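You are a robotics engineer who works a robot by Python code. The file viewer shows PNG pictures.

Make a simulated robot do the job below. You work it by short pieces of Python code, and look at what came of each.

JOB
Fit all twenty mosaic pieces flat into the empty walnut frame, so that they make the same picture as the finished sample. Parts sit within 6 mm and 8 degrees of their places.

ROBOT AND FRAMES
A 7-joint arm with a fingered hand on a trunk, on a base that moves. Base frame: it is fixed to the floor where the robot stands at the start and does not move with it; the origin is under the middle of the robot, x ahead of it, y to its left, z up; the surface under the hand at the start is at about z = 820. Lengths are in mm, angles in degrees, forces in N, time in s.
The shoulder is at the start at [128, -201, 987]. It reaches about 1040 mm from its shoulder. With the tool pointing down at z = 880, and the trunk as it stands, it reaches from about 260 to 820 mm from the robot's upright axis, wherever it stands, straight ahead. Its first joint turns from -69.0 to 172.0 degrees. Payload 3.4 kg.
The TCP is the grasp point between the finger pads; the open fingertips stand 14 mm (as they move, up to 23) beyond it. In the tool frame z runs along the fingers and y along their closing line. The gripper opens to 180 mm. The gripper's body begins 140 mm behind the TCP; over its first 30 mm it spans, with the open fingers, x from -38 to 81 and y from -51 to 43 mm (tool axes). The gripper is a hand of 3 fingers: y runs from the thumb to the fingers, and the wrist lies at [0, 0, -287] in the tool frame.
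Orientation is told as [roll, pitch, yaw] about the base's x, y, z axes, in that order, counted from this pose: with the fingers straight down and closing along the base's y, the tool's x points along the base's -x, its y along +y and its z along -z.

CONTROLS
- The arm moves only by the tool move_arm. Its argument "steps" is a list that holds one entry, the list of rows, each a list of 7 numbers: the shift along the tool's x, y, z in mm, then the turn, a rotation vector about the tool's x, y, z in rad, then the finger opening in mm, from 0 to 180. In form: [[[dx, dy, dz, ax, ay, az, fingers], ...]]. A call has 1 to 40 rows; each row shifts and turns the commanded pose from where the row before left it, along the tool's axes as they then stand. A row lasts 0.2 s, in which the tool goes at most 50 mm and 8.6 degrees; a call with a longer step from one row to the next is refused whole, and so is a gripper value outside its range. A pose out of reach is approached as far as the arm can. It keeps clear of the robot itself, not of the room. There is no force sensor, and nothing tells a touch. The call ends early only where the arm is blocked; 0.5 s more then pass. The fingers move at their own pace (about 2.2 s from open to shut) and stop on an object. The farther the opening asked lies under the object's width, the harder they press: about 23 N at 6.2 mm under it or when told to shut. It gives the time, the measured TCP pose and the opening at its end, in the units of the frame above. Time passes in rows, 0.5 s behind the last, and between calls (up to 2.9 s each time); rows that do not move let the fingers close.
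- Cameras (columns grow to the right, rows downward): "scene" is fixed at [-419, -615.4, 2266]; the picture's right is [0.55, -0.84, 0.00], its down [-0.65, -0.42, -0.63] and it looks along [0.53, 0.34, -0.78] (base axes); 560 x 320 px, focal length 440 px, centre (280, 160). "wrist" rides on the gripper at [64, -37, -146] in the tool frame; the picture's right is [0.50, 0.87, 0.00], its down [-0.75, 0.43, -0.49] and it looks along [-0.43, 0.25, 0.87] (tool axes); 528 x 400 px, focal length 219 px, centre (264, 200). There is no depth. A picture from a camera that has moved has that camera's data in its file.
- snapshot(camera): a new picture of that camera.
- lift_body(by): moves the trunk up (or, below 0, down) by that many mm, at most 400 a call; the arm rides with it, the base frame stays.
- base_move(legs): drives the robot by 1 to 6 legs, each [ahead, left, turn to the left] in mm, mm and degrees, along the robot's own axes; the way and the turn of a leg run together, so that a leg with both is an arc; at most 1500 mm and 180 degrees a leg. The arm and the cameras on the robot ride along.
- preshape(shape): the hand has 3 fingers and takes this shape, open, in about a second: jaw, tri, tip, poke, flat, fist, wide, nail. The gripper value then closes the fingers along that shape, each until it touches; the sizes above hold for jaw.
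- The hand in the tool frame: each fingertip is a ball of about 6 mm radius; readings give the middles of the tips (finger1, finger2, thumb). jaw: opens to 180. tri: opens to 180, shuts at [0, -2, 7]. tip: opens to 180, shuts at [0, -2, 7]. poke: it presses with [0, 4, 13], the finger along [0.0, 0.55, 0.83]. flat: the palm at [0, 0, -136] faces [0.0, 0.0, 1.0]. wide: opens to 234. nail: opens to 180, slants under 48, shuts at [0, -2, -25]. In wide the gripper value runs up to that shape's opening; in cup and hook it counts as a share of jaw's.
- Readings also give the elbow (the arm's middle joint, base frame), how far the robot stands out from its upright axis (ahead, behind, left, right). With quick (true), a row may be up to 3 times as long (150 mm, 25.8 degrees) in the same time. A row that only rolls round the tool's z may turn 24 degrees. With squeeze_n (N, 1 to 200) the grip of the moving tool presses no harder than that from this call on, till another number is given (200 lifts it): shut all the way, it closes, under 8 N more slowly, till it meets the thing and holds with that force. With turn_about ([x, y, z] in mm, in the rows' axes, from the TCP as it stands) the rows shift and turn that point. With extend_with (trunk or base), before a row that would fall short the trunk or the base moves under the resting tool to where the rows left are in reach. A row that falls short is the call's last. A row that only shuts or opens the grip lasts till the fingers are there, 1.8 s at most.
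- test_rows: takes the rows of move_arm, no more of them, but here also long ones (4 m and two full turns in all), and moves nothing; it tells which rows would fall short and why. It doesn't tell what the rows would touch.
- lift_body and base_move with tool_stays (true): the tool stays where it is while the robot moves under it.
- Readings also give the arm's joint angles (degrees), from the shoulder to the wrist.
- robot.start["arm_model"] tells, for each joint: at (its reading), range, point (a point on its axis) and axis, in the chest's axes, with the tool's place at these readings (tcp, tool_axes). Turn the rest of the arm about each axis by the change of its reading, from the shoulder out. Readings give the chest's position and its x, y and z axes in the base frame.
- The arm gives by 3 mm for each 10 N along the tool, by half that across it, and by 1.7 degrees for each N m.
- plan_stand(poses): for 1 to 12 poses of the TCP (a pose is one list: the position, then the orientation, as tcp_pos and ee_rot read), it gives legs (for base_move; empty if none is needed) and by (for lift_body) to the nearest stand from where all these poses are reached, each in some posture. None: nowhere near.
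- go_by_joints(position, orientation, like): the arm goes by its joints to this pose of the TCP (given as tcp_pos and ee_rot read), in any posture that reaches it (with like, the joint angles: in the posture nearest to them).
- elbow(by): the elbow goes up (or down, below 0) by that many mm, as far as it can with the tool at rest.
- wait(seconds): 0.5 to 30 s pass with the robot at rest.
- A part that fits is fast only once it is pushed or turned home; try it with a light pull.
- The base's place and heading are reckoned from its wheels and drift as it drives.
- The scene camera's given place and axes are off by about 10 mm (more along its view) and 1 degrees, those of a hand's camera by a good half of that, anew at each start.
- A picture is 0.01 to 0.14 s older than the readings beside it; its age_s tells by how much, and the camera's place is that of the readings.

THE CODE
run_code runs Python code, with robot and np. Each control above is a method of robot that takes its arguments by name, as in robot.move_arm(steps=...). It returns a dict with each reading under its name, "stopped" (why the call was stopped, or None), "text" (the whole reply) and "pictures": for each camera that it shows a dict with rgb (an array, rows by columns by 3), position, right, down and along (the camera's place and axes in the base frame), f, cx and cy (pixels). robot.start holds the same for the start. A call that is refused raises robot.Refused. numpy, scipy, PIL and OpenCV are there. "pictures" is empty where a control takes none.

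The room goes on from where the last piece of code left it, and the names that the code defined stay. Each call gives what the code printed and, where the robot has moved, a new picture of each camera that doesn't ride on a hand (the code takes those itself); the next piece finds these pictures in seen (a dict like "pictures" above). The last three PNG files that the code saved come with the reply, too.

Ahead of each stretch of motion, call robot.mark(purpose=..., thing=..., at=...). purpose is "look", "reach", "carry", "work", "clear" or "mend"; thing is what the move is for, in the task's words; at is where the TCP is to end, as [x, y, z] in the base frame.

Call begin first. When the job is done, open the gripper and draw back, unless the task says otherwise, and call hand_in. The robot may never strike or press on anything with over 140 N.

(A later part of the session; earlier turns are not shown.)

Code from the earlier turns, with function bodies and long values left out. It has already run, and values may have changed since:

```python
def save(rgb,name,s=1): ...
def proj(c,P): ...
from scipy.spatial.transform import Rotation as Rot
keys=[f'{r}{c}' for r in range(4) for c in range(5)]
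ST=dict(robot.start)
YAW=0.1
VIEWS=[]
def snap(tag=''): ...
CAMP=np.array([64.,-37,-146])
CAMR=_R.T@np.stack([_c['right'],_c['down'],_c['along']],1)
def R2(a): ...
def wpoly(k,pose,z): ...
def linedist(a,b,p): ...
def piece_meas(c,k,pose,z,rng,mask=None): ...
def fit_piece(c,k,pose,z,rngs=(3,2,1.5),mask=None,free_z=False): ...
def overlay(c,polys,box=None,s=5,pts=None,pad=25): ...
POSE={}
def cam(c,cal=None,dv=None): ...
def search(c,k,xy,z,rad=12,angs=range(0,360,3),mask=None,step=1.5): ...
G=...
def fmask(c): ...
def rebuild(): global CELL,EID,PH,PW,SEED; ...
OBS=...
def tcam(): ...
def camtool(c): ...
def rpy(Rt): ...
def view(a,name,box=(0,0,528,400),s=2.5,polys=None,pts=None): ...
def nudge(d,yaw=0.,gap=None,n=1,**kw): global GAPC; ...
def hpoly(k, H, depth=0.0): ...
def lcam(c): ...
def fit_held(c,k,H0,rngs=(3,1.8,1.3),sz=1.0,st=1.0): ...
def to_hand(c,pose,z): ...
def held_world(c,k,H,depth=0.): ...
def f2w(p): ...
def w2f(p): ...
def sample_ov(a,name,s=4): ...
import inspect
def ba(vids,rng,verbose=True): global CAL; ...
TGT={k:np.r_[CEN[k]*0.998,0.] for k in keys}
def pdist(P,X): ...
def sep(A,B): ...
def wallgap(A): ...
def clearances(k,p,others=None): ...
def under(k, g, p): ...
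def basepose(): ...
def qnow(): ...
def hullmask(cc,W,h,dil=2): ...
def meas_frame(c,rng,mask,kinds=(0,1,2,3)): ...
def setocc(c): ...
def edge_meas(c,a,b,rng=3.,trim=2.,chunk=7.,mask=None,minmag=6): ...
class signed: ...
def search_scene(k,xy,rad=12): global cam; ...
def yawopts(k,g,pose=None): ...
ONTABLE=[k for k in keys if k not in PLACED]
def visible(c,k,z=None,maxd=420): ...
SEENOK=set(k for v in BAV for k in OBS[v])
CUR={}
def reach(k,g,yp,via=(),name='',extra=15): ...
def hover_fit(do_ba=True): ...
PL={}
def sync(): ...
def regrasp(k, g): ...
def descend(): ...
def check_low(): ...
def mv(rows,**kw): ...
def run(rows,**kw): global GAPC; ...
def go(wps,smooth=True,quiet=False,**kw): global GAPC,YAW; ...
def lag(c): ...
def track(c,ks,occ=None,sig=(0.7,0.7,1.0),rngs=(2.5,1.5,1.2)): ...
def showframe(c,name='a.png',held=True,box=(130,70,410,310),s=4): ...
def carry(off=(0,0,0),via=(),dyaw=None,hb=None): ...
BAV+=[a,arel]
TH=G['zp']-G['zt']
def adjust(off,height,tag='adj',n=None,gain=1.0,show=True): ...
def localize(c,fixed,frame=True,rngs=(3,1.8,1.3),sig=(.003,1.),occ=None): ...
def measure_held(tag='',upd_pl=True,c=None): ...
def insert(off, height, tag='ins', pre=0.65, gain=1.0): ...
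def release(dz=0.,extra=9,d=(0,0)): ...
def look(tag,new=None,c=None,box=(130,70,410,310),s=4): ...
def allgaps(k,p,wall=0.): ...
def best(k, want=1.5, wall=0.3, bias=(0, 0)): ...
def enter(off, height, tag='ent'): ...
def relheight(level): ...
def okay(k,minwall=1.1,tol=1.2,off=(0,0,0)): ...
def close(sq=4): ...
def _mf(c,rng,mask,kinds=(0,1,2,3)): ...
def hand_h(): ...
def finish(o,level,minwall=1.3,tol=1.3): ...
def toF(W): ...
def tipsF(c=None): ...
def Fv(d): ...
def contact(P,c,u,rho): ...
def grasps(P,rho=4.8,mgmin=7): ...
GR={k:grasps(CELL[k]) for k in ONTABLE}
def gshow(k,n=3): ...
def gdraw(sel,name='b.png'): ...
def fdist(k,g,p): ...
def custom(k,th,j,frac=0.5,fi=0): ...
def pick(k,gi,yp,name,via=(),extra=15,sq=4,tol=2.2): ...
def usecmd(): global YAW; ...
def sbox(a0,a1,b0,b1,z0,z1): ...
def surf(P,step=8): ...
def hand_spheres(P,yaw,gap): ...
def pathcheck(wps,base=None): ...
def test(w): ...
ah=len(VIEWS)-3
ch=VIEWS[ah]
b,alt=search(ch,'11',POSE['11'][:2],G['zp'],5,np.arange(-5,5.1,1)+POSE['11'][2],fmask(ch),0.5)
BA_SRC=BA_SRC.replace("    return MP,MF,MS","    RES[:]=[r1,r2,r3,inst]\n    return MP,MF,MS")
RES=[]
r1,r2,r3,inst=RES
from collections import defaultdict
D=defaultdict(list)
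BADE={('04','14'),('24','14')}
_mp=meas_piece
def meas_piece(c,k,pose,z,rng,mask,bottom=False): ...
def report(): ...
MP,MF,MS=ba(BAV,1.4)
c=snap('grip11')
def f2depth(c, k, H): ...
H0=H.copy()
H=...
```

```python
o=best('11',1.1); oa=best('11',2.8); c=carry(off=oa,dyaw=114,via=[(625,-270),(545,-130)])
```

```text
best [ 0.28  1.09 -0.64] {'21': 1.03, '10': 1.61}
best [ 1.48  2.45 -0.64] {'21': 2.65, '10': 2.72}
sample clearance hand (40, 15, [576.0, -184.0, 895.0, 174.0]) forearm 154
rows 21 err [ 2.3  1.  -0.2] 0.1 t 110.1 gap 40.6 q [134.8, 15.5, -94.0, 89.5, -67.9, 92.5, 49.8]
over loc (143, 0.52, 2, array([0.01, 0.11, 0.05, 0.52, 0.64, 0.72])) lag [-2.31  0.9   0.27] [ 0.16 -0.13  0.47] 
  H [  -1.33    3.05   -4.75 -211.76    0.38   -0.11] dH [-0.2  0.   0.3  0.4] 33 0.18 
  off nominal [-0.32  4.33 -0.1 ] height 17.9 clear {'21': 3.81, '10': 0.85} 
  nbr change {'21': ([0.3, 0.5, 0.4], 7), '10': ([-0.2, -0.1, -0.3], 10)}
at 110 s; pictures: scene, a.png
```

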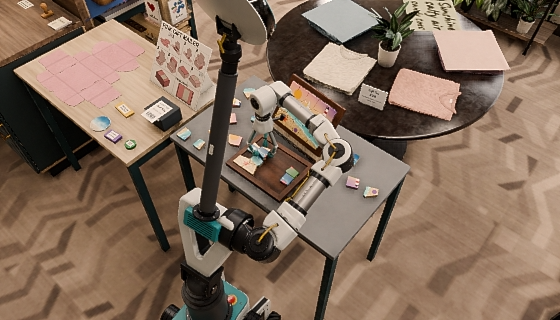

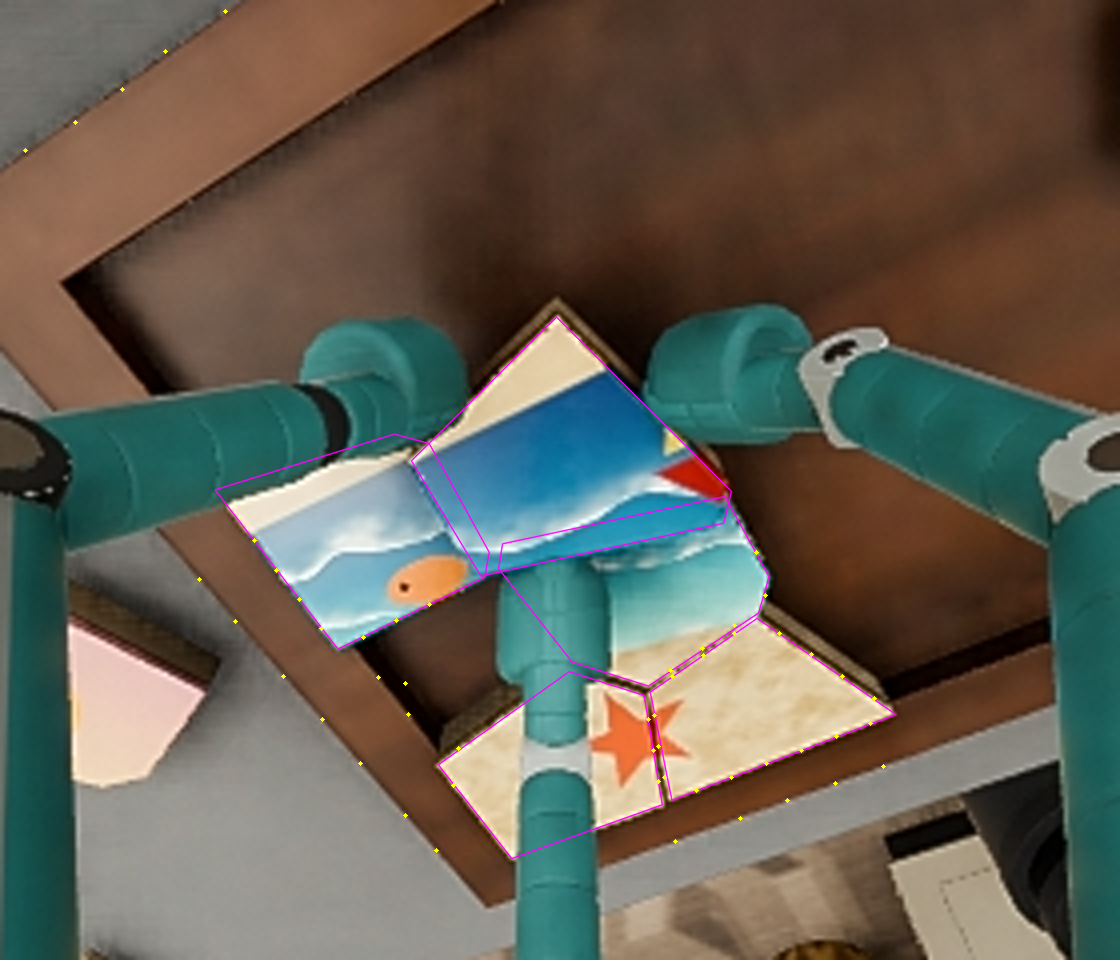

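```python
def slide_in(oa,o,height,tag='in'):
    k=CUR['k']; H=CUR['H']; P0=camtool(VIEWS[-1])[0]; dz=height-CUR['hb']; z1=-max(0,min(CUR['hb']-TH-2.2,-dz*0.5))
    def step(a,b,y):
        dy=b[2]-a[2]; return R2(G['F'][2])@(b-a)[:2]-(R2(y+dy)-R2(y))@H[:2],dy
    a=CUR['p']-TGT[k]; oa=np.array([oa[0],oa[1],o[2]],float); o=np.array(o,float); d1,y1=step(a,oa,YAW); d2,y2=step(oa,o,YAW+y1)
    run(nudge(np.r_[d1,z1],y1,n=max(1,int(np.ceil(np.linalg.norm(d1)/4))))+nudge([0,0,dz-z1],0,n=max(1,int(np.ceil(abs(dz-z1)/3))))+nudge([0,0,0])+nudge(np.r_[d2,0],0,n=1))
    c=measure_held(tag); print('  cmd',np.r_[d1+d2,dz].round(2),'got',(camtool(c)[0]-P0).round(2)); showframe(c); return c
o=(0.2,0.6,-0.3); c=slide_in((1.3,2.6,0),o,relheight(2)+0.4)
c=finish(o,2,tol=1.1)
```

```text
t 111.7 tcp [542.9, 74.3, 864.7] gap 40.6 tips [[22.6, 12.0, 7.0], [-23.2, 12.8, 6.2], [0.3, -24.5, 7.1]] 
in loc (139, 0.53, 1, array([ 0.07,  0.09,  0.01,  0.79,  1.44, -0.22])) lag [-3.36  1.04  0.51] [ 0.14 -0.1   0.66] 
  H [  -1.4     2.94   -4.7  -211.95   -0.33    0.11] dH [-0.1 -0.1  0.  -0.2] 33 0.19 
  off nominal [ 0.16 -0.24 -0.3 ] height 11.5 clear {'21': -0.43, '10': 1.58} 
  nbr change {'21': ([-0.4, -0.5, 0.0], 7), '10': ([0.0, 0.0, -0.1], 11)}
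  cmd [-3.75 -0.03 -6.66] got [-4.8   0.15 -6.43]
tcp over support 16.2
t 112.7 tcp [543.3, 75.0, 864.2] gap 49.0 tips [[25.8, 15.8, 6.7], [-26.0, 14.8, 7.7], [-0.1, -30.9, 6.5]] 
rel11 loc (144, 0.59, 2, array([-0.06,  0.12,  0.08,  0.28, -0.77,  0.06])) lag [-3.67  0.34  0.31] [ 0.16 -0.09  0.63]
  flat check: top 3.43 tilt [-1.9  2.4] 32 0.09
   21 off [ 0.86 -0.32 -1.43] change [-0.8 -1.3 -0.8] (14, 4) 0.19 
   31 off [ 0.7  -0.02 -0.23] change [-0.1 -0.6 -0.9] (21, 4) 0.1 
   24 off [ 0.65 -1.13 -0.71] change [ 0.2  0.3 -0.9] (33, 4) 0.2 NOT USED
   14 off [-1.21 -1.5   0.49] change [-0.1 -0.6  2.4] (34, 4) 0.25 NOT USED
   10 off [-1.07  0.76 -0.2 ] change [-0.6  0.3  1.5] (15, 3) 0.11 
   11 off [ 0.1   0.38 -1.48] change [-0.  0. -0.] (20, 5) 0.13 
  clear {'21': 1.61, '10': 2.12}
drop shift [-0.06  0.62 -1.18] in hand [-0.27 -0.56]
at 113 s; pictures: scene, a.png
```

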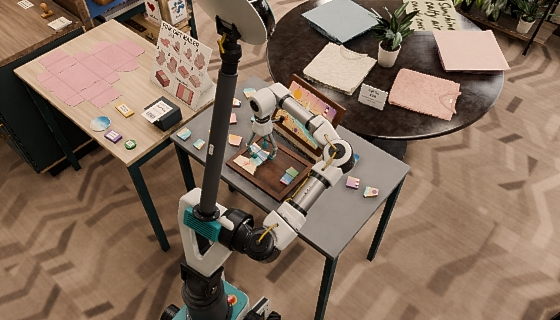

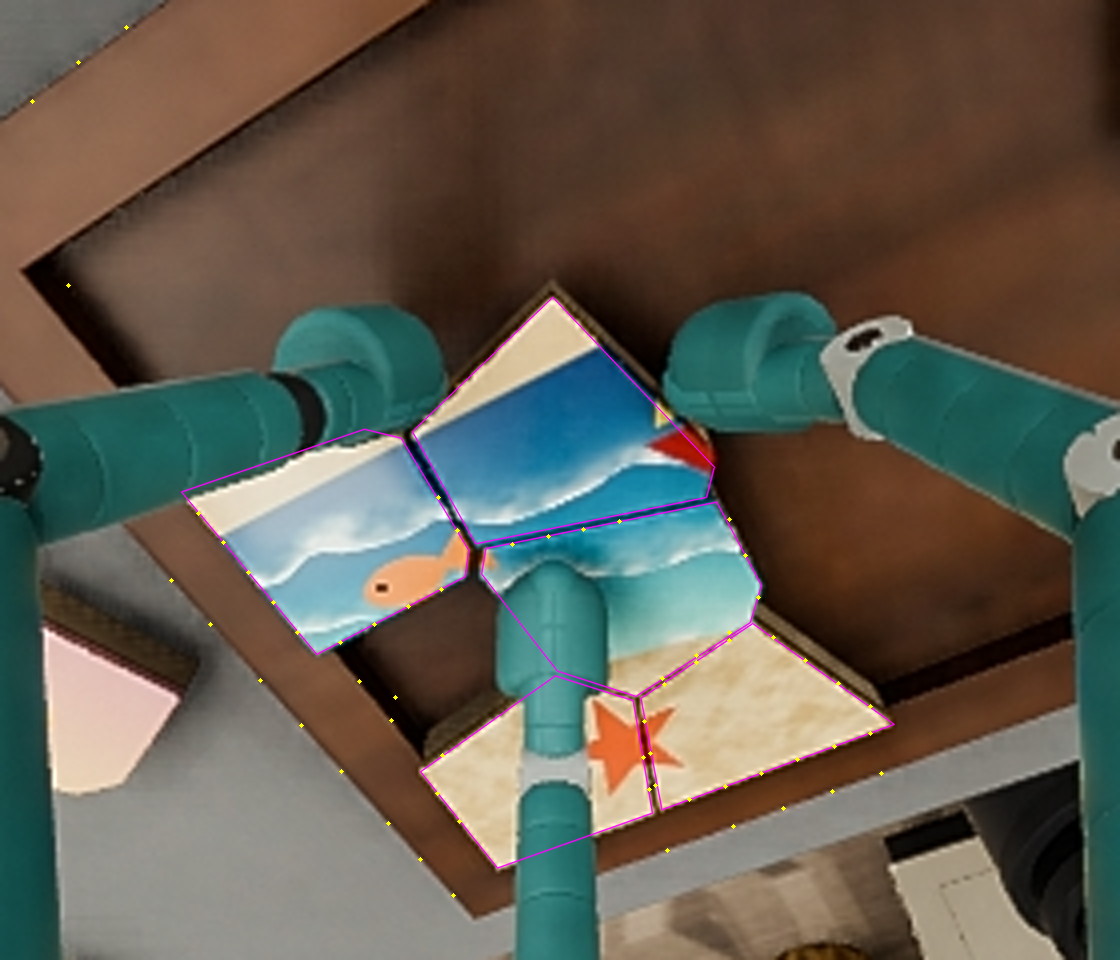

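```python
GLARE={('hov11','11'),('hov14','14'),('hov24','24')}
BA_SRC=BA_SRC.replace("    ps0=unpack(x0)","    GL=[np.where((MP[:,0]==a)&(MP[:,1]==inst.index(k))&(MP[:,4]==0))[0] for a,v in enumerate(vids) for k in OBS[v] if (VIEWS[v]['tag'],k) in GLARE]\n    ps0=unpack(x0)").replace("        a,j,kd=MF[:,:3]","        for I in GL: r1[I]-=r1[I].mean()\n        a,j,kd=MF[:,:3]")
BA_SRC=BA_SRC.replace("        for k in OBS[v]: MP+=[(a,inst.index(k),keys.index(k[:2]),*r,len(k)>2) for r in meas_piece(c,k[:2],POSE[k],(G['zq'] if len(k)>2 else G['zp']),rng,m,len(k)==2)]",
"        for k in OBS[v]:\n            SIGNED[0]=len(k)>2; MP+=[(a,inst.index(k),keys.index(k[:2]),*r,len(k)>2) for r in meas_piece(c,k[:2],POSE[k],(G['zq'] if len(k)>2 else G['zp']),rng,m,len(k)==2)]; SIGNED[0]=False")
exec(BA_SRC)
def addrel(a,ks):
    c=VIEWS[a]; nm=[]
    for k in ks:
        n_=f'{k}r{a}'; POSE[n_]=fit_piece(c,k,f2w(PL[k]),G['zq'],mask=fmask(c),rngs=(2.5,1.5))[0]; nm.append(n_)
    OBS[a]=[o for o in OBS.get(a,[]) if len(o)==2]+nm
    if a not in BAV: BAV.append(a)
POSE['21r']=POSE['21p'].copy(); POSE['21r']=f2w(TGT['21']+[1.73,0.56,-0.94])
for v in BAV: OBS[v]=['21r' if o=='21p' else o for o in OBS[v]]
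tag2={v['tag']:i for i,v in enumerate(VIEWS)}
with signed():
    for t_,ks in(('rel30',['30']),('rel31',['31']),('rel24',['24']),('push1',['14']),('rel10',['10']),('rel11',['11'])): addrel(tag2[t_],ks)
ba(BAV,1.6,False); MP,MF,MS=ba(BAV,1.4); report(); sync()
c=look('chk',new='11',c=VIEWS[-1])
```

```text
n 1173 1062 121 med [0.47, 0.38, 0.41] out [20, 5, 0] cal [ 0.31 -0.25  0.05] [-2.547  1.445 -0.883  0.002] sd [0.04 0.05 0.06] [0.22 0.38 0.66]
{'F': ([521.52, 26.24, -97.59], [0.23, 0.22, 0.06]), 'fi': ([251.98, 185.79], [0.27, 0.2]), 'fo': ([293.9, 228.18], [0.3, 0.24]), 'zr': (841.4, 0.65), 'zf': (832.63, 0.66), 'zt': (822.35, 0.65), 'zp': (836.55, 0.65), 'zq': (848.27, 0.66), 'g': (0.74, 0.05), 'bias': (0.13, 0.03), 'P': ([251.0, 184.67], [0.52, 0.39])} max seed move 3.2
{(0, '13', '23'): [-1.6, -1.1, -1.4], (1, '21', '30'): [-1.6], (1, '34', 'R'): [1.7, 0.9]}
{('start', '22', '12'): (-3.5, 2), ('in21a', '22', '12'): (-3.3, 2), ('hov21', '14', 'R'): (2.2, 2), ('low21', '10', '11'): (-1.6, 3), ('low21', '10', 'L'): (-2.1, 4), ('hov14', '14', 'R'): (-5.1, 2)}
chk loc (145, 0.44, 2, array([-0.04,  0.06,  0.08,  0.02, -0.69,  0.06])) lag [-3.79  0.45  0.26] [ 0.18 -0.15  0.63]
  flat check: top 1.36 tilt [-1.   1.8] 32 0.1
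   24 off [ 0.56 -1.2  -0.6 ] change [ 0.1  0.3 -0.8] (33, 4) 0.17 NOT USED
   14 off [-1.23 -1.39  0.3 ] change [-0.1 -0.5  2.2] (37, 5) 0.27 NOT USED
   11 off [-0.2   0.13 -1.08] change [0. 0. 0.] (20, 5) 0.08 
  clear {'21': 1.4, '10': 1.99}
at 113 s; pictures: a.png
```

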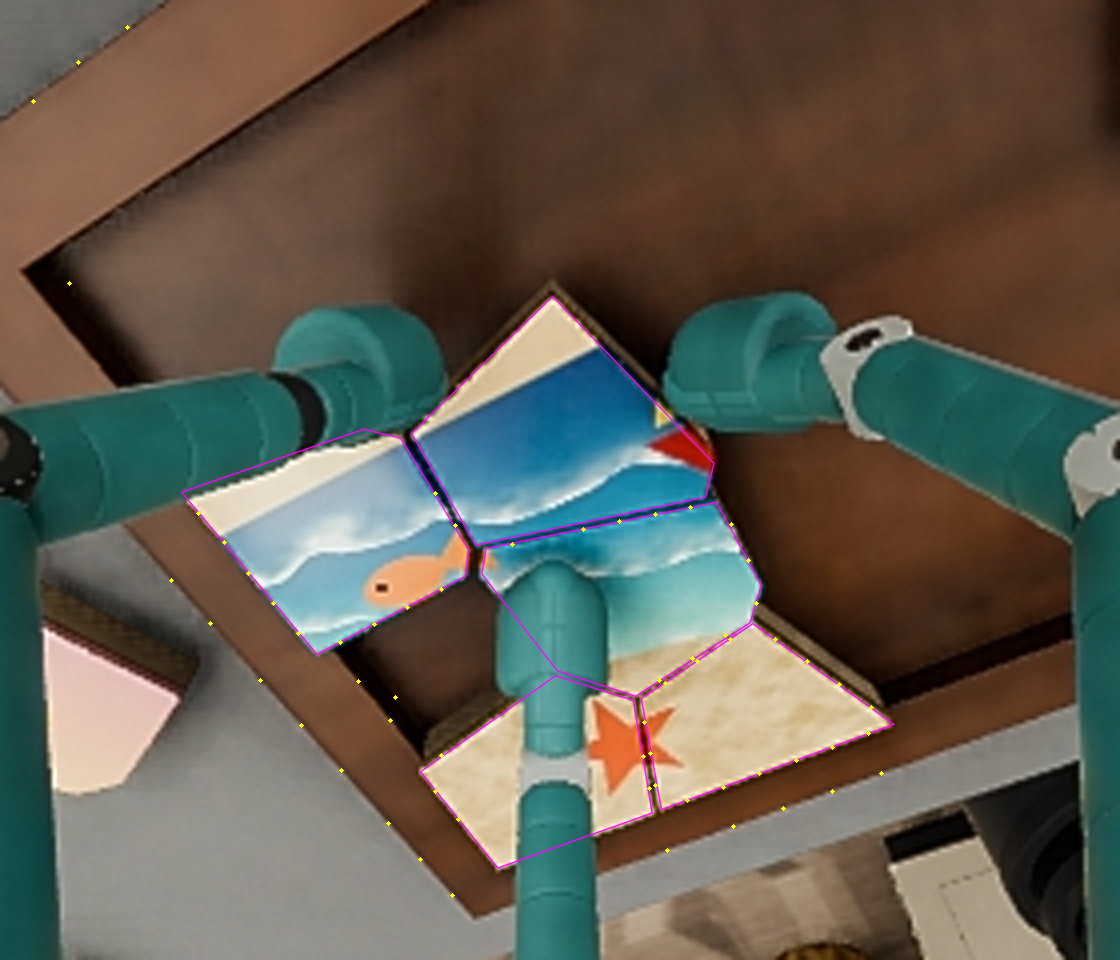

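```python
PL['14']=TGT['14']+[-1.15,-1.2,-0.4]; PL['24']=TGT['24']+[0.5,-1.3,-0.3]; sync(); LAGM=np.array([-2.5,0.4,0.9]); LAGR=Rot.from_rotvec(np.radians([0.0,-0.1,0.45])).as_matrix()
_f2=f2depth
def close(sq=4):
    k=CUR['k']; d=CUR['d']; rows=[]
    if abs(d[2])>0.9 or np.linalg.norm(d[:2])>CUR.get('tol',2.2) or abs(d[3])>2: rows=nudge(np.r_[R2(YAW)@d[:2],d[2]],d[3]); print('corrected on closing')
    run(rows+nudge([0,0,0],gap=0),squeeze_n=sq); c=snap('grip'+k); c['dv']=VIEWS[-2]['dv'].copy(); setocc(c); H0=CUR['Hw'].copy()
    if not rows: H0[2]+=d[2]
    H,n,e=fit_held(c,k,H0,rngs=(5,3,1.8,1.3),sz=0.6,st=2); CUR['H']=H; dd=H-CUR['Hw']; dd[3]=(dd[3]+180)%360-180; print('held',H.round(2),'vs plan',dd.round(2),n,round(e,2),'f2 depth px',round(f2depth(c,k,H),1))
    view(len(VIEWS)-1,'g.png',box=(200,125,340,255),s=5,polys=[held_world(c,k,H)],pts=proj(tcam(),c['tips'])); return c
def check_low():
    k=CUR['k']; Hw=CUR['Hw']; c=snap('low'+k); c['dv']=VIEWS[-2]['dv']*0.7; setocc(c); vis=[o for o in ONTABLE if o in SEENOK and visible(c,o)]; OBS[len(VIEWS)-1]=vis
    L=localize(c,vis,rngs=(4,2.5,1.4)); H=to_hand(c,POSE[k],G['zp']); d=H-Hw; d[3]=(d[3]+180)%360-180
    zr_=0.5*(c['tcp'][2]+(c['position']-c['R']@CAMR.T@CAMP)[2]); dr=G['zp']-zr_-Hw[2]; print('low',L,'offset in hand',d[:4].round(2),'z by readings',round(dr,2)); d[2]=0.5*(d[2]+dr); CUR['d']=d; return d
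print(yawopts('23',GR['23'][0])[0][:2])
c=pick('23',0,110.6,'yellow fish, row 3 column 4',via=[(545,-130),(650,-255)])
```

```text
[(6, 110.7, 108.4, 3, 56), (119, 230.7, 228.4, -117, -64)]
sample clearance hand (25, 15, [560.0, -147.0, 898.0, 112.0]) forearm 80
rows 14 err [ 0.6 -3.3 -0.9] 0.0 t 116.1 gap 63.8 q [131.7, 38.1, -98.9, 61.9, -78.0, 100.8, 3.0]
23 search [1. 1. 0.] [0.94 0.93]
['04', '23', '32'] (44, 0.6, 4, array([-0.05, -0.  ,  0.05, -0.56, -0.32, -1.2 ]))
n 1199 1072 121 med [0.48, 0.38, 0.45] out [24, 6, 0] cal [ 0.32 -0.25  0.03] [-2.506  1.472 -0.722  0.001] sd [0.04 0.04 0.06] [0.22 0.38 0.66]
{'F': ([521.56, 26.24, -97.56], [0.22, 0.21, 0.06]), 'fi': ([251.97, 185.77], [0.26, 0.19]), 'fo': ([293.9, 228.17], [0.29, 0.23]), 'zr': (841.42, 0.65), 'zf': (832.66, 0.66), 'zt': (822.35, 0.65), 'zp': (836.53, 0.65), 'zq': (848.34, 0.66), 'g': (0.7, 0.05), 'bias': (0.13, 0.03), 'P': ([250.56, 184.48], [0.51, 0.38])} max seed move 3.8
low (47, 0.78, 2, array([-0.02,  0.17, -0.07, -1.81,  0.49, -1.1 ])) offset in hand [-2.04 -1.01  0.86  0.18] z by readings -0.23
corrected on closing
t 119.0 tcp [743.9, -241.8, 842.9] gap 45.6 tips [[24.4, 13.3, 6.9], [-24.9, 14.3, 7.2], [0.4, -28.4, 6.8]] 
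held [ -0.74   2.08  -5.2  154.67   2.16   0.14] vs plan [-1.25 -0.8  -0.2   0.67  2.16  0.14] 35 0.13 f2 depth px 5.0
at 119 s; pictures: scene, a.png, g.png
```

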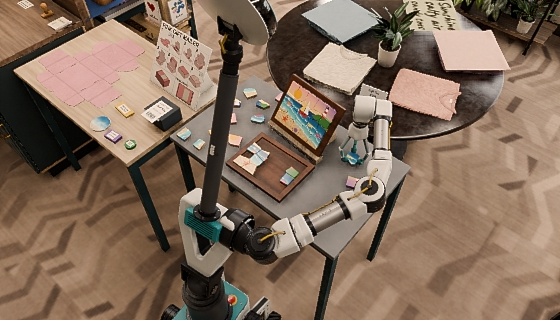

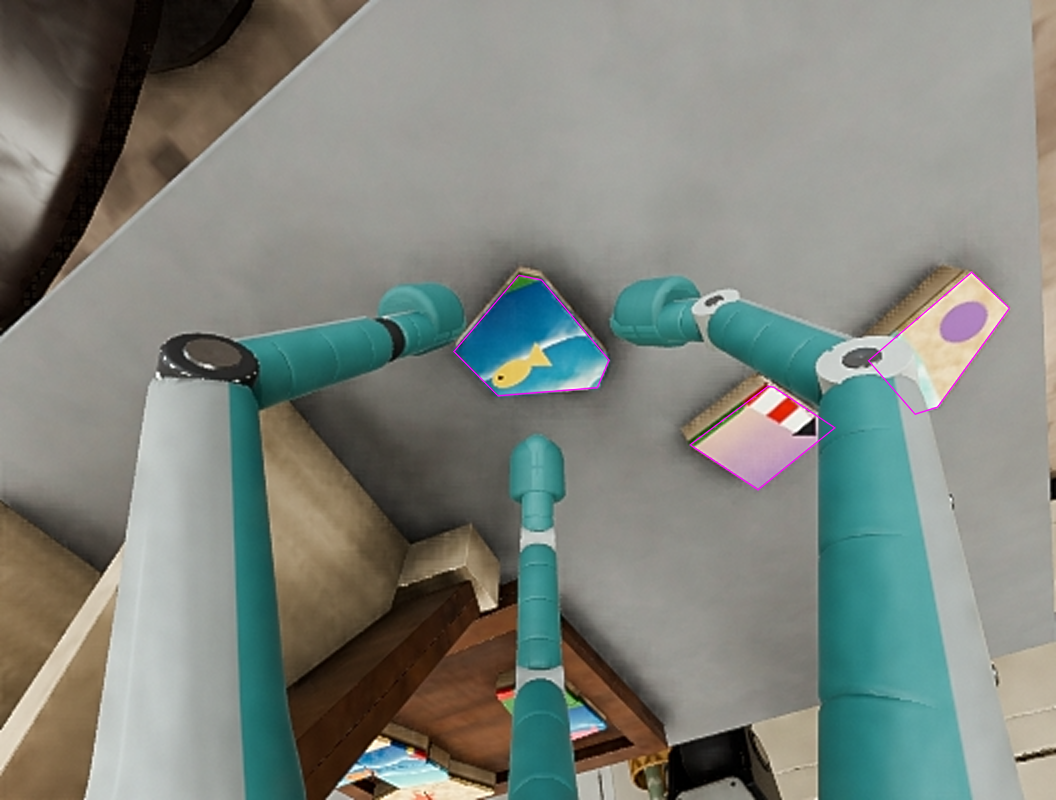

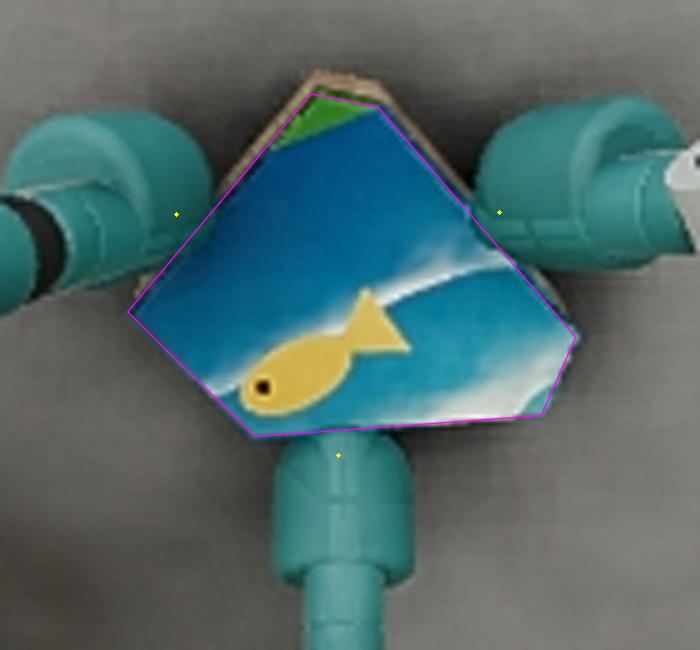

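```python
def reseat(dz):
    k=CUR['k']; op=ST['finger_gap']+5; robot.mark(purpose='mend',thing='mosaic piece (%s)'%CUR['name'],at=[float(v) for v in np.array(ST['tcp_pos'])+[0,0,dz]])
    run(nudge([0,0,0],gap=op)+nudge([0,0,dz],gap=op)+nudge([0,0,0],gap=0),squeeze_n=4); c=snap('grip'+k); c['dv']=VIEWS[-2]['dv'].copy(); H0=CUR['H'].copy(); H0[2]=-4.7; H0[4:]=0
    with signed(): H,n,e=fit_held(c,k,H0,rngs=(3,2,1.3),sz=0.5,st=1)
    print(H.round(2),n,e,f2depth(c,k,H)); CUR['H']=H; view(len(VIEWS)-1,'g.png',box=(200,125,340,255),s=5,polys=[held_world(c,k,H)],pts=proj(tcam(),c['tips']))
HZ=-4.5; reseat(-2.0); BAV.remove(len(VIEWS)-4) if VIEWS[len(VIEWS)-4]['tag']=='hov23' else print('?'); ba(BAV,1.4); sync()
```

```text
t 120.5 tcp [745.1, -242.3, 841.0] gap 45.3 tips [[24.4, 13.3, 6.9], [-25.4, 14.1, 7.8], [0.4, -28.4, 6.8]] 
[ -0.18   3.11  -4.71 154.34  -0.14   0.47] 36 0.1346989376586539 4.1909084763969044
n 1160 1060 121 med [0.48, 0.38, 0.41] out [19, 5, 0] cal [ 0.31 -0.25  0.05] [-2.547  1.47  -0.895  0.002] sd [0.04 0.05 0.06] [0.22 0.38 0.66]
{'F': ([521.53, 26.24, -97.58], [0.23, 0.22, 0.06]), 'fi': ([251.97, 185.8], [0.27, 0.2]), 'fo': ([293.9, 228.19], [0.3, 0.24]), 'zr': (841.4, 0.65), 'zf': (832.64, 0.66), 'zt': (822.35, 0.65), 'zp': (836.55, 0.65), 'zq': (848.31, 0.66), 'g': (0.73, 0.05), 'bias': (0.13, 0.03), 'P': ([250.97, 184.7], [0.52, 0.39])} max seed move 3.9
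at 121 s; pictures: scene, g.png
```

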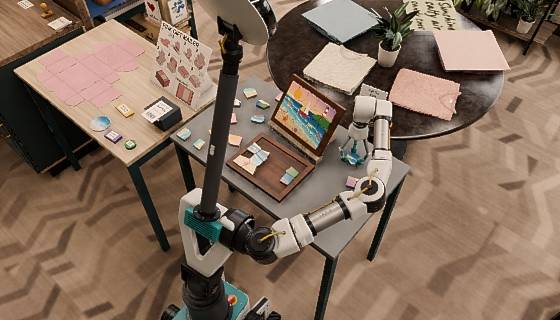

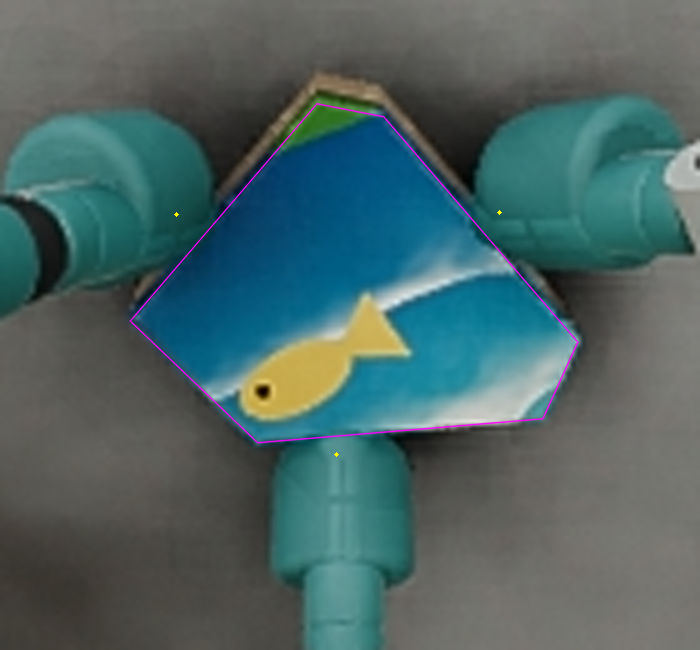

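```python
o=best('23',0.8,bias=(0.8,0.3)); oa=best('23',2.8); c=carry(off=oa+[0.5,-1,0],dyaw=108,via=[(650,-255),(545,-140)])
```

```text
best [-0.47 -0.94  0.16] {'24': 2.11, '14': 0.69}
best [-2.08 -2.05  0.23] {'24': 3.81, '14': 2.62}
sample clearance hand (30, 15, [560.0, -157.0, 895.0, 109.0]) forearm 57
rows 15 err [0.4 0.4 2.5] -0.2 t 124.0 gap 45.8 q [135.7, 31.3, -93.5, 107.4, -67.3, 93.0, 57.8]
over loc (166, 0.28, 0, array([-0.07, -0.1 , -0.09, -0.64,  0.99,  0.47])) lag [-4.19  1.23  2.49] [-0.1  -0.22  0.43] 
  H [  0.21   2.65  -4.93 154.09   2.05   0.31] dH [ 0.4 -0.5 -0.2 -0.3] 36 0.13 
  off nominal [-4.72 -3.28 -0.05] height 19.5 clear {'14': 5.44} 
  nbr change {'24': ([0.1, -0.0, -0.6], 16), '14': ([-0.1, 0.2, -0.8], 30)}
at 124 s; pictures: scene, a.png
```

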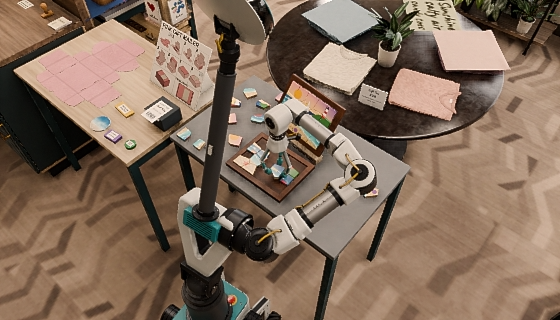

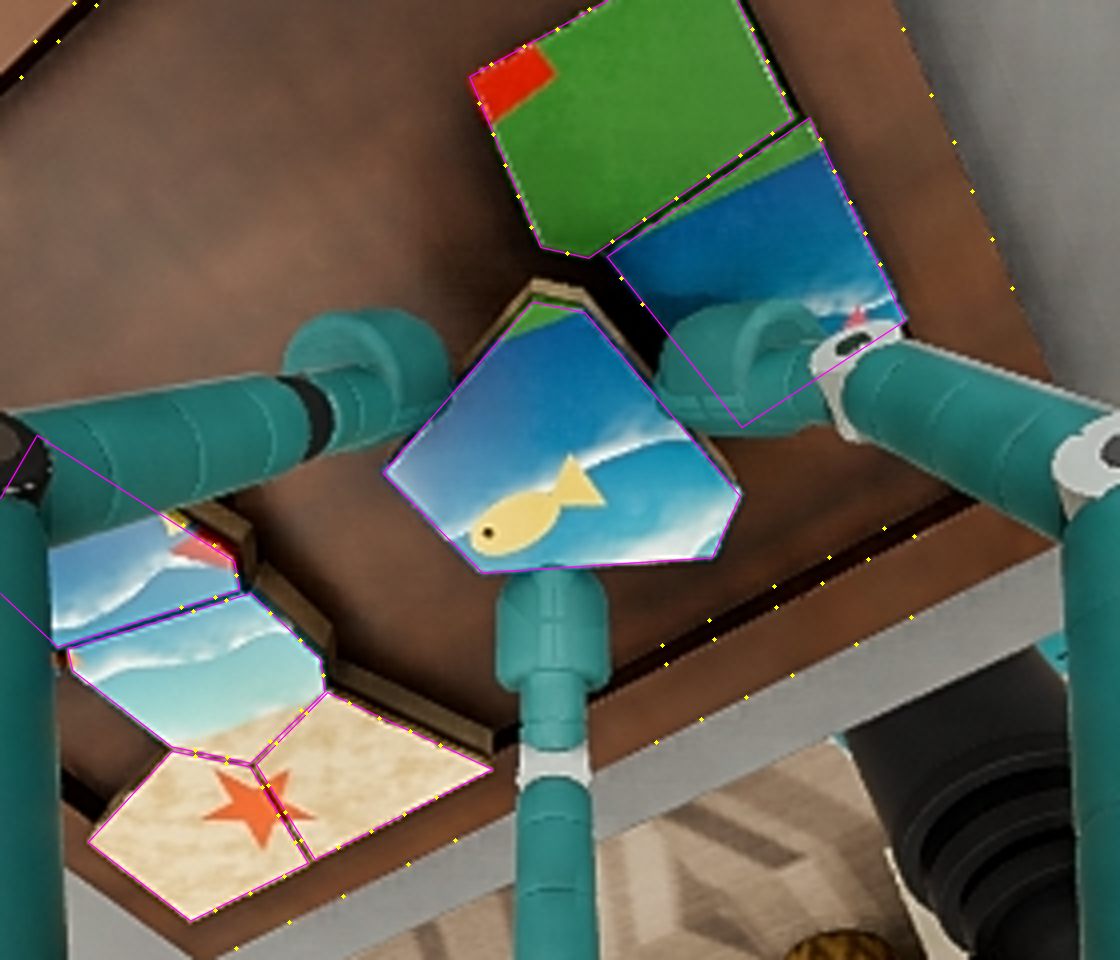

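```python
o=(1.2,0.3,0); c=slide_in((-3.0,-2.6,0),o,relheight(2)+0.2)
c=finish(o,2,tol=1.2)
```

```text
t 125.7 tcp [500.9, -32.7, 862.7] gap 45.5 tips [[24.2, 13.4, 7.1], [-25.4, 14.1, 7.8], [0.4, -28.4, 6.8]] 
in loc (145, 0.31, 0, array([-0.14, -0.1 ,  0.  ,  1.54,  1.46,  0.22])) lag [-2.53  0.58  1.79] [-0.03 -0.24  0.41] 
  H [  0.47   2.69  -5.19 154.11   2.12  -0.66] dH [ 0.3  0.  -0.3  0. ] 36 0.12 
  off nominal [1.28 1.79 0.01] height 9.8 clear {'24': -0.2, '14': -2.39} 
  nbr change {'24': ([-0.0, 0.2, -0.6], 12), '14': ([1.8, 0.1, -0.1], 18)}
  cmd [ 2.76 -6.33 -8.59] got [ 4.39 -6.97 -9.31]
tcp over support 15.1
not released
at 126 s; pictures: scene, a.png
```

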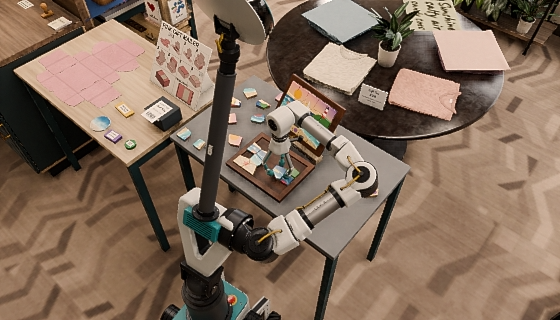

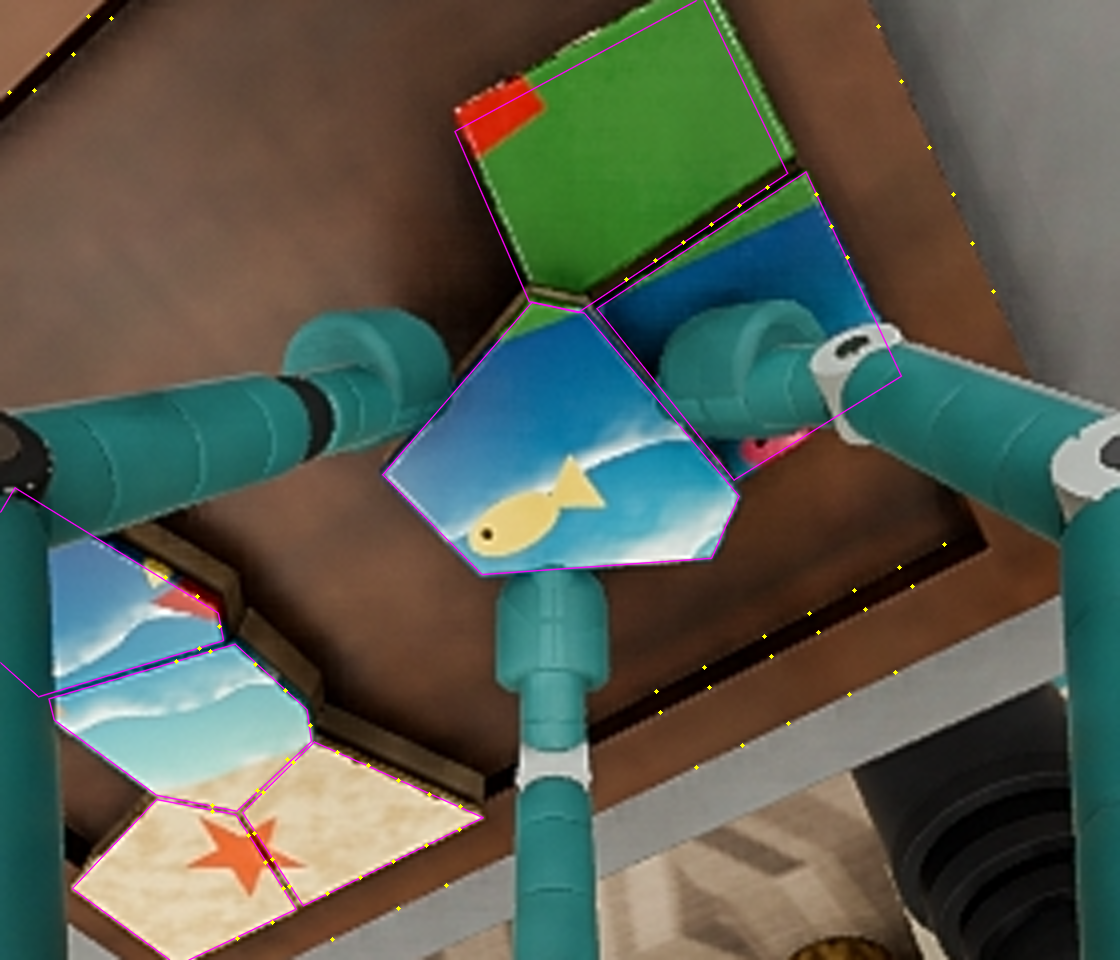

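```python
def refind(c,o,rad=4,occ=None):
    m=fmask(c)|(occ if occ is not None else False); w=f2w(PL[o]); b,alt=search(c,o,w[:2],G['zq'],rad,np.arange(-5,5.1,1)+w[2],m,0.5); PL[o]=w2f(b[1:4]); T=track(c,[o],occ,rngs=(1.8,1.3))
    if o in T: PL[o]=T[o][0]
    sync(); print('refound',o,(PL[o]-TGT[o]).round(2),b[4:].round(2))
refind(c if c else VIEWS[-1],'14',occ=VIEWS[-1]['occ'])
o=(1.2,0.2,0); c=adjust(o,CUR['hb']+0.6,gain=0.85); c=finish(o,2,tol=1.1)
```

```text
refound 14 [ 0.84  1.64 -1.04] [0.96 0.89]
t 126.3 tcp [498.6, -33.4, 862.6] gap 45.5 tips [[24.2, 13.4, 7.1], [-25.4, 14.1, 7.8], [0.4, -28.4, 6.8]] 
adj loc (163, 0.31, 0, array([-0.02, -0.08,  0.06, -0.3 ,  1.58,  0.83])) lag [-2.78  0.96  1.15] [-0.07 -0.26  0.39] 
  H [  0.32   2.86  -5.37 153.86   2.46  -0.6 ] dH [-0.1  0.2 -0.2 -0.3] 36 0.12 
  off nominal [ 1.1   0.03 -0.27] height 9.6 clear {'24': 0.56, '14': 2.35} 
  nbr change {'24': ([0.1, -0.2, 0.6], 12), '14': ([0.0, 0.1, -0.3], 31)}
  cmd [-1.57  0.29  0.6 ] got [-1.57  0.64 -0.04]
tcp over support 15.0
t 127.3 tcp [498.5, -33.2, 862.8] gap 54.2 tips [[28.9, 17.5, 7.3], [-28.9, 15.9, 7.0], [0.1, -34.4, 7.1]] 
rel23 loc (169, 0.33, 0, array([ 0.  , -0.03,  0.07, -0.15,  1.59,  0.69])) lag [-2.87  1.21  1.28] [-0.04 -0.21  0.4 ]
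  flat check: top -0.38 tilt [ 2.2 -1. ] 33 0.08
   11 off [-0.13  0.27 -0.22] change [0.1 0.1 0.9] (8, 3) 0.21 NOT USED
   23 off [-0.74 -0.51  1.56] change [ 0.  -0.   0.1] (21, 6) 0.17 
  clear {'24': 1.53, '14': 4.13}
drop shift [-1.84 -0.53  1.82] in hand [ 1.89 -0.32]
at 127 s; pictures: scene, a.png
```

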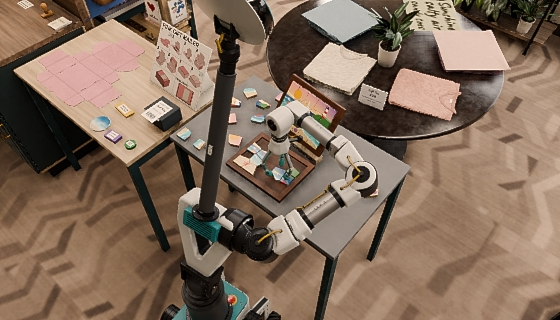

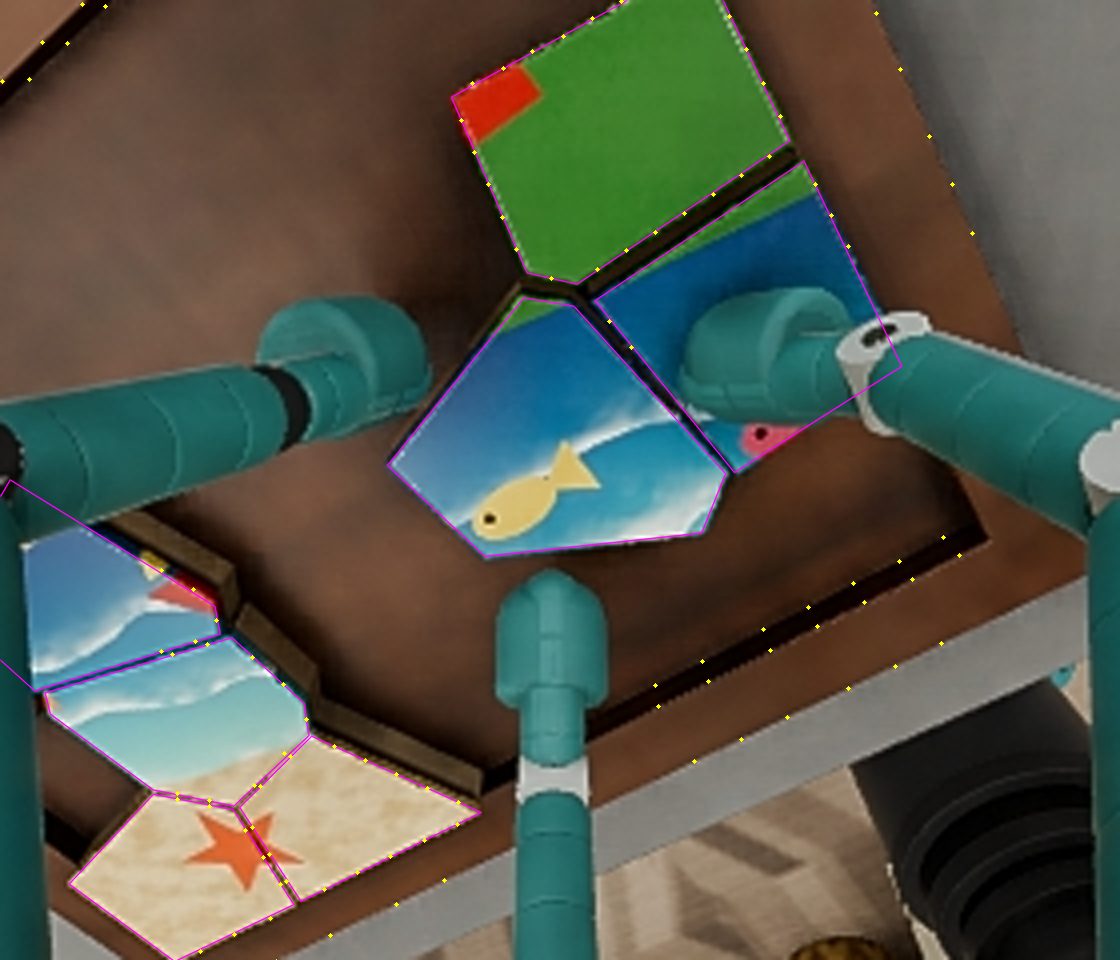

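```python
def setlag():
    global LAGM,LAGR
    a,b=lag(VIEWS[-1]); LAGM=a.copy(); LAGR=Rot.from_rotvec(np.radians(b)).as_matrix()
setlag()
def hover_fit(do_ba=False):
    k=CUR['k']; c=snap('hov'+k); a=len(VIEWS)-1; setocc(c); vis=[o for o in ONTABLE if o in POSE and visible(c,o)]
    for o in vis:
        if o not in SEENOK or o==k:
            b,alt=search(c,o,POSE[o][:2],G['zp'],6,np.arange(-8,9,2)+POSE[o][2],fmask(c),1.0); print(o,'search',(b[1:4]-POSE[o]).round(1),b[4:].round(2))
            if o not in SEENOK and b[4]>0.6: POSE[o]=b[1:4].copy(); SEENOK.add(o)
            if o==k: pk_=b[1:4].copy()
    vis=[o for o in vis if o in SEENOK]; OBS[a]=vis; oth=[o for o in vis if o!=k]
    try: print(vis,localize(c,oth,rngs=(4,2.5,1.5),sig=(.002,.7)))
    except Exception as ex: print('no other marks'); c['dv']=np.zeros(6)
    b,alt=search(c,k,pk_[:2],G['zp'],3,np.arange(-3,3.1,1)+pk_[2],fmask(c),0.5); POSE[k]=fit_piece(c,k,b[1:4],G['zp'],rngs=(1.6,1.3),mask=fmask(c))[0]
    view(a,'a.png',s=2); return c
def check_low():
    k=CUR['k']; Hw=CUR['Hw']; c=snap('low'+k); c['dv']=VIEWS[-2]['dv']*0.7; setocc(c); vis=[o for o in ONTABLE if o in SEENOK and visible(c,o)]; OBS[len(VIEWS)-1]=vis
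    zr_=0.5*(c['tcp'][2]+(c['position']-c['R']@CAMR.T@CAMP)[2]) if cam(c) else 0; dr=G['zp']-zr_-Hw[2]
    H0=to_hand(c,POSE[k],G['zp']); H0[2]=Hw[2]+dr; H,n,e=fit_held(c,k,H0,rngs=(5,3,1.8,1.3),sz=0.5,st=0.3); d=H-Hw; d[3]=(d[3]+180)%360-180
    print('low: offset in hand',d[:4].round(2),'z by readings',round(dr,2),n,round(e,2)); d[2]=0.5*(d[2]+dr); CUR['d']=d; return d
print(yawopts('04',GR['04'][0])[0][:2])
c=pick('04',0,73.6,'lighthouse, top right corner',tol=1.5)
```

```text
[(192, 73.4, 230.4, 47, -80), (288, 193.4, -9.6, -73, 160)]
sample clearance hand (31, 15, [543.0, -124.0, 894.0, 96.0]) forearm 167
rows 10 err [-0.3 -0.6 -1.6] -0.1 t 129.8 gap 69.3 q [135.5, 56.7, -99.6, 87.3, -77.3, 101.8, 47.3]
04 search [-1.  0.  0.] [0.95 0.93]
['04', '32'] (61, 0.33, 0, array([-0.03,  0.04, -0.02,  0.09,  0.73, -0.66]))
low: offset in hand [ 1.64  0.79 -2.44 -0.21] z by readings -2.08 36 0.16
corrected on closing
t 132.6 tcp [628.5, -302.4, 840.1] gap 49.1 tips [[26.6, 17.3, 6.5], [-24.2, 14.2, 6.9], [0.5, -30.9, 7.2]] 
held [-1.61  0.89 -5.68 31.13  0.6  -2.74] vs plan [-2.3   0.23 -1.18 -0.87  0.6  -2.74] 36 0.11 f2 depth px 4.2
at 133 s; pictures: scene, a.png, g.png
```

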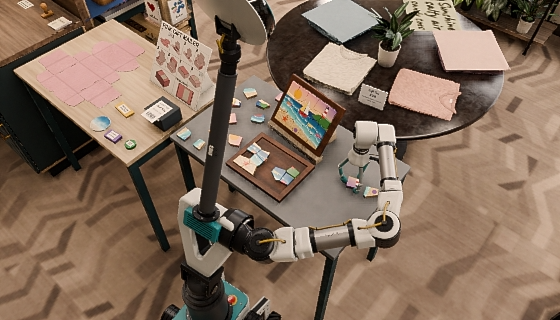

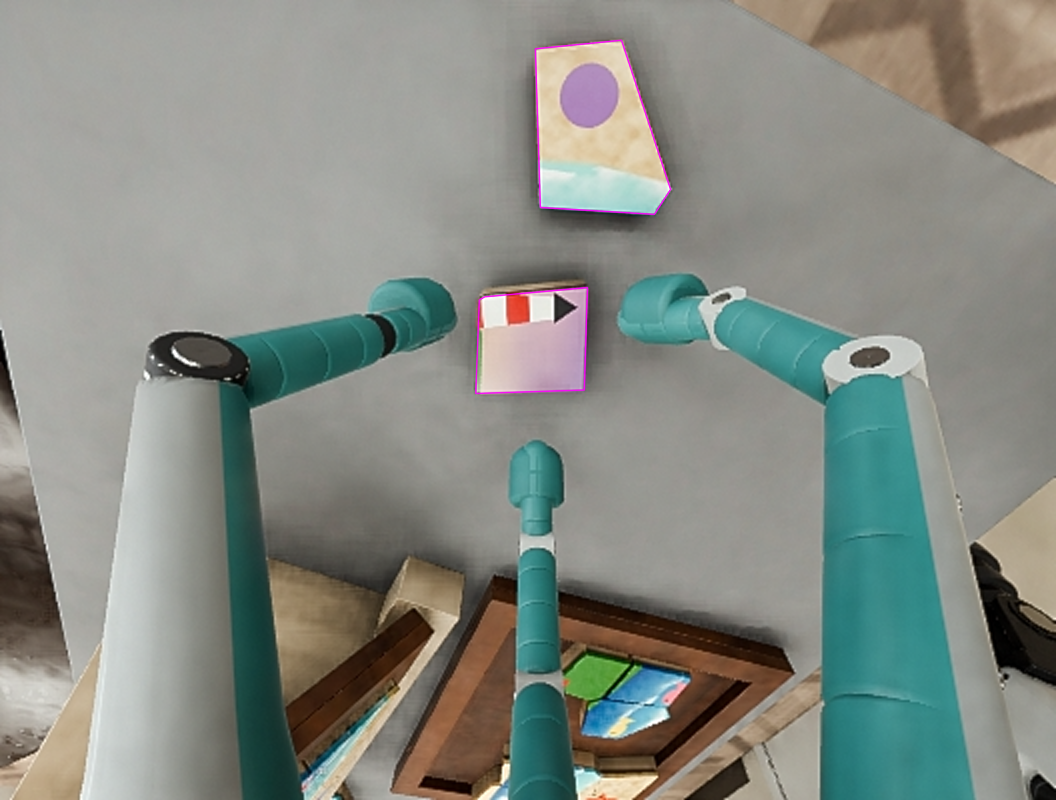

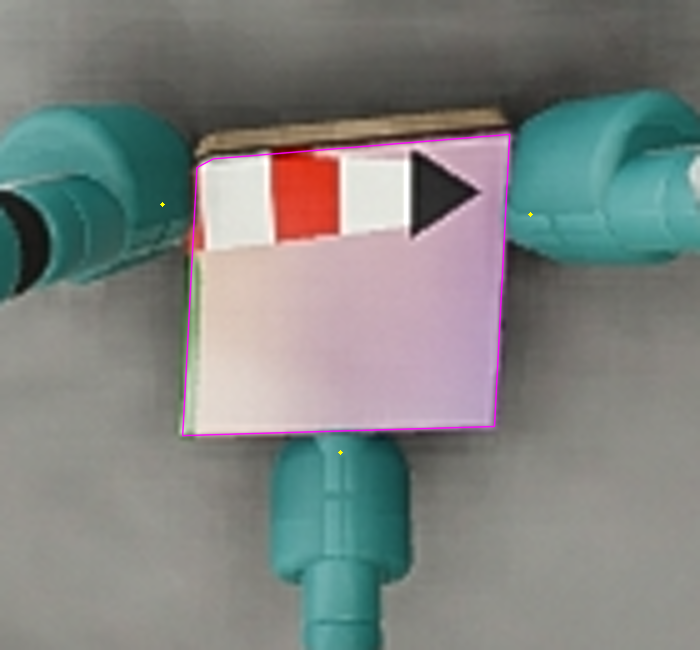

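```python
def badj(k): return [j for j,e in enumerate(EID[k]) if (k,(keys+list('RTLB'))[e]) in BADE]
s_=inspect.getsource(fit_held).replace("for j in range(n) for p,g,s","for j in range(n) if j not in badj(k) for p,g,s"); FH_SRC=s_; exec(s_)
_pm=piece_meas
def piece_meas(c,k,pose,z,rng,mask=None):
    M=_pm(c,k,pose,z,rng,mask); return M[~np.isin(M[:,0],badj(k))]
H0=CUR['H'].copy(); H0[2]=-4.5; H0[4:]=0; CUR['H'],n,e=fit_held(VIEWS[-1],'04',H0,sz=0.5,st=1); print(CUR['H'].round(2),n,e)
print(clearances('04',TGT['04']+[-0.3,3.2,0]))
c=carry(off=(-0.3,3.2,0),dyaw=230,via=[(560,-200)])
```

```text
[-1.94  0.27 -4.2  31.33  0.38 -1.24] 28 0.10497483971315039
{'14': 2.21, 'R': 1.74, 'T': -1.78}
sample clearance hand (9, 8, [578.0, -85.0, 870.0, 231.0]) forearm 154
too near the sample
at 133 s; pictures: scene
```

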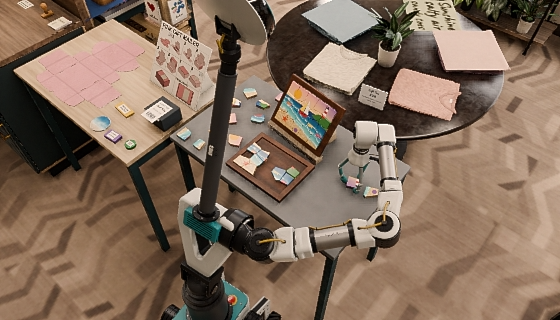

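```python
tag2={v['tag']:i for i,v in enumerate(VIEWS)}
tiles=[overlay(VIEWS[tag2[t]],[],box=b,s=6) for t,b in(('hov24',[165,205,245,285]),('hov04',[175,265,255,345]))]
save(np.hstack(tiles),'a.png'); save(overlay(VIEWS[tag2['over14']],[],box=[260,210,460,380],s=5),'b.png')
```

```text
at 133 s; pictures: a.png, b.png
```

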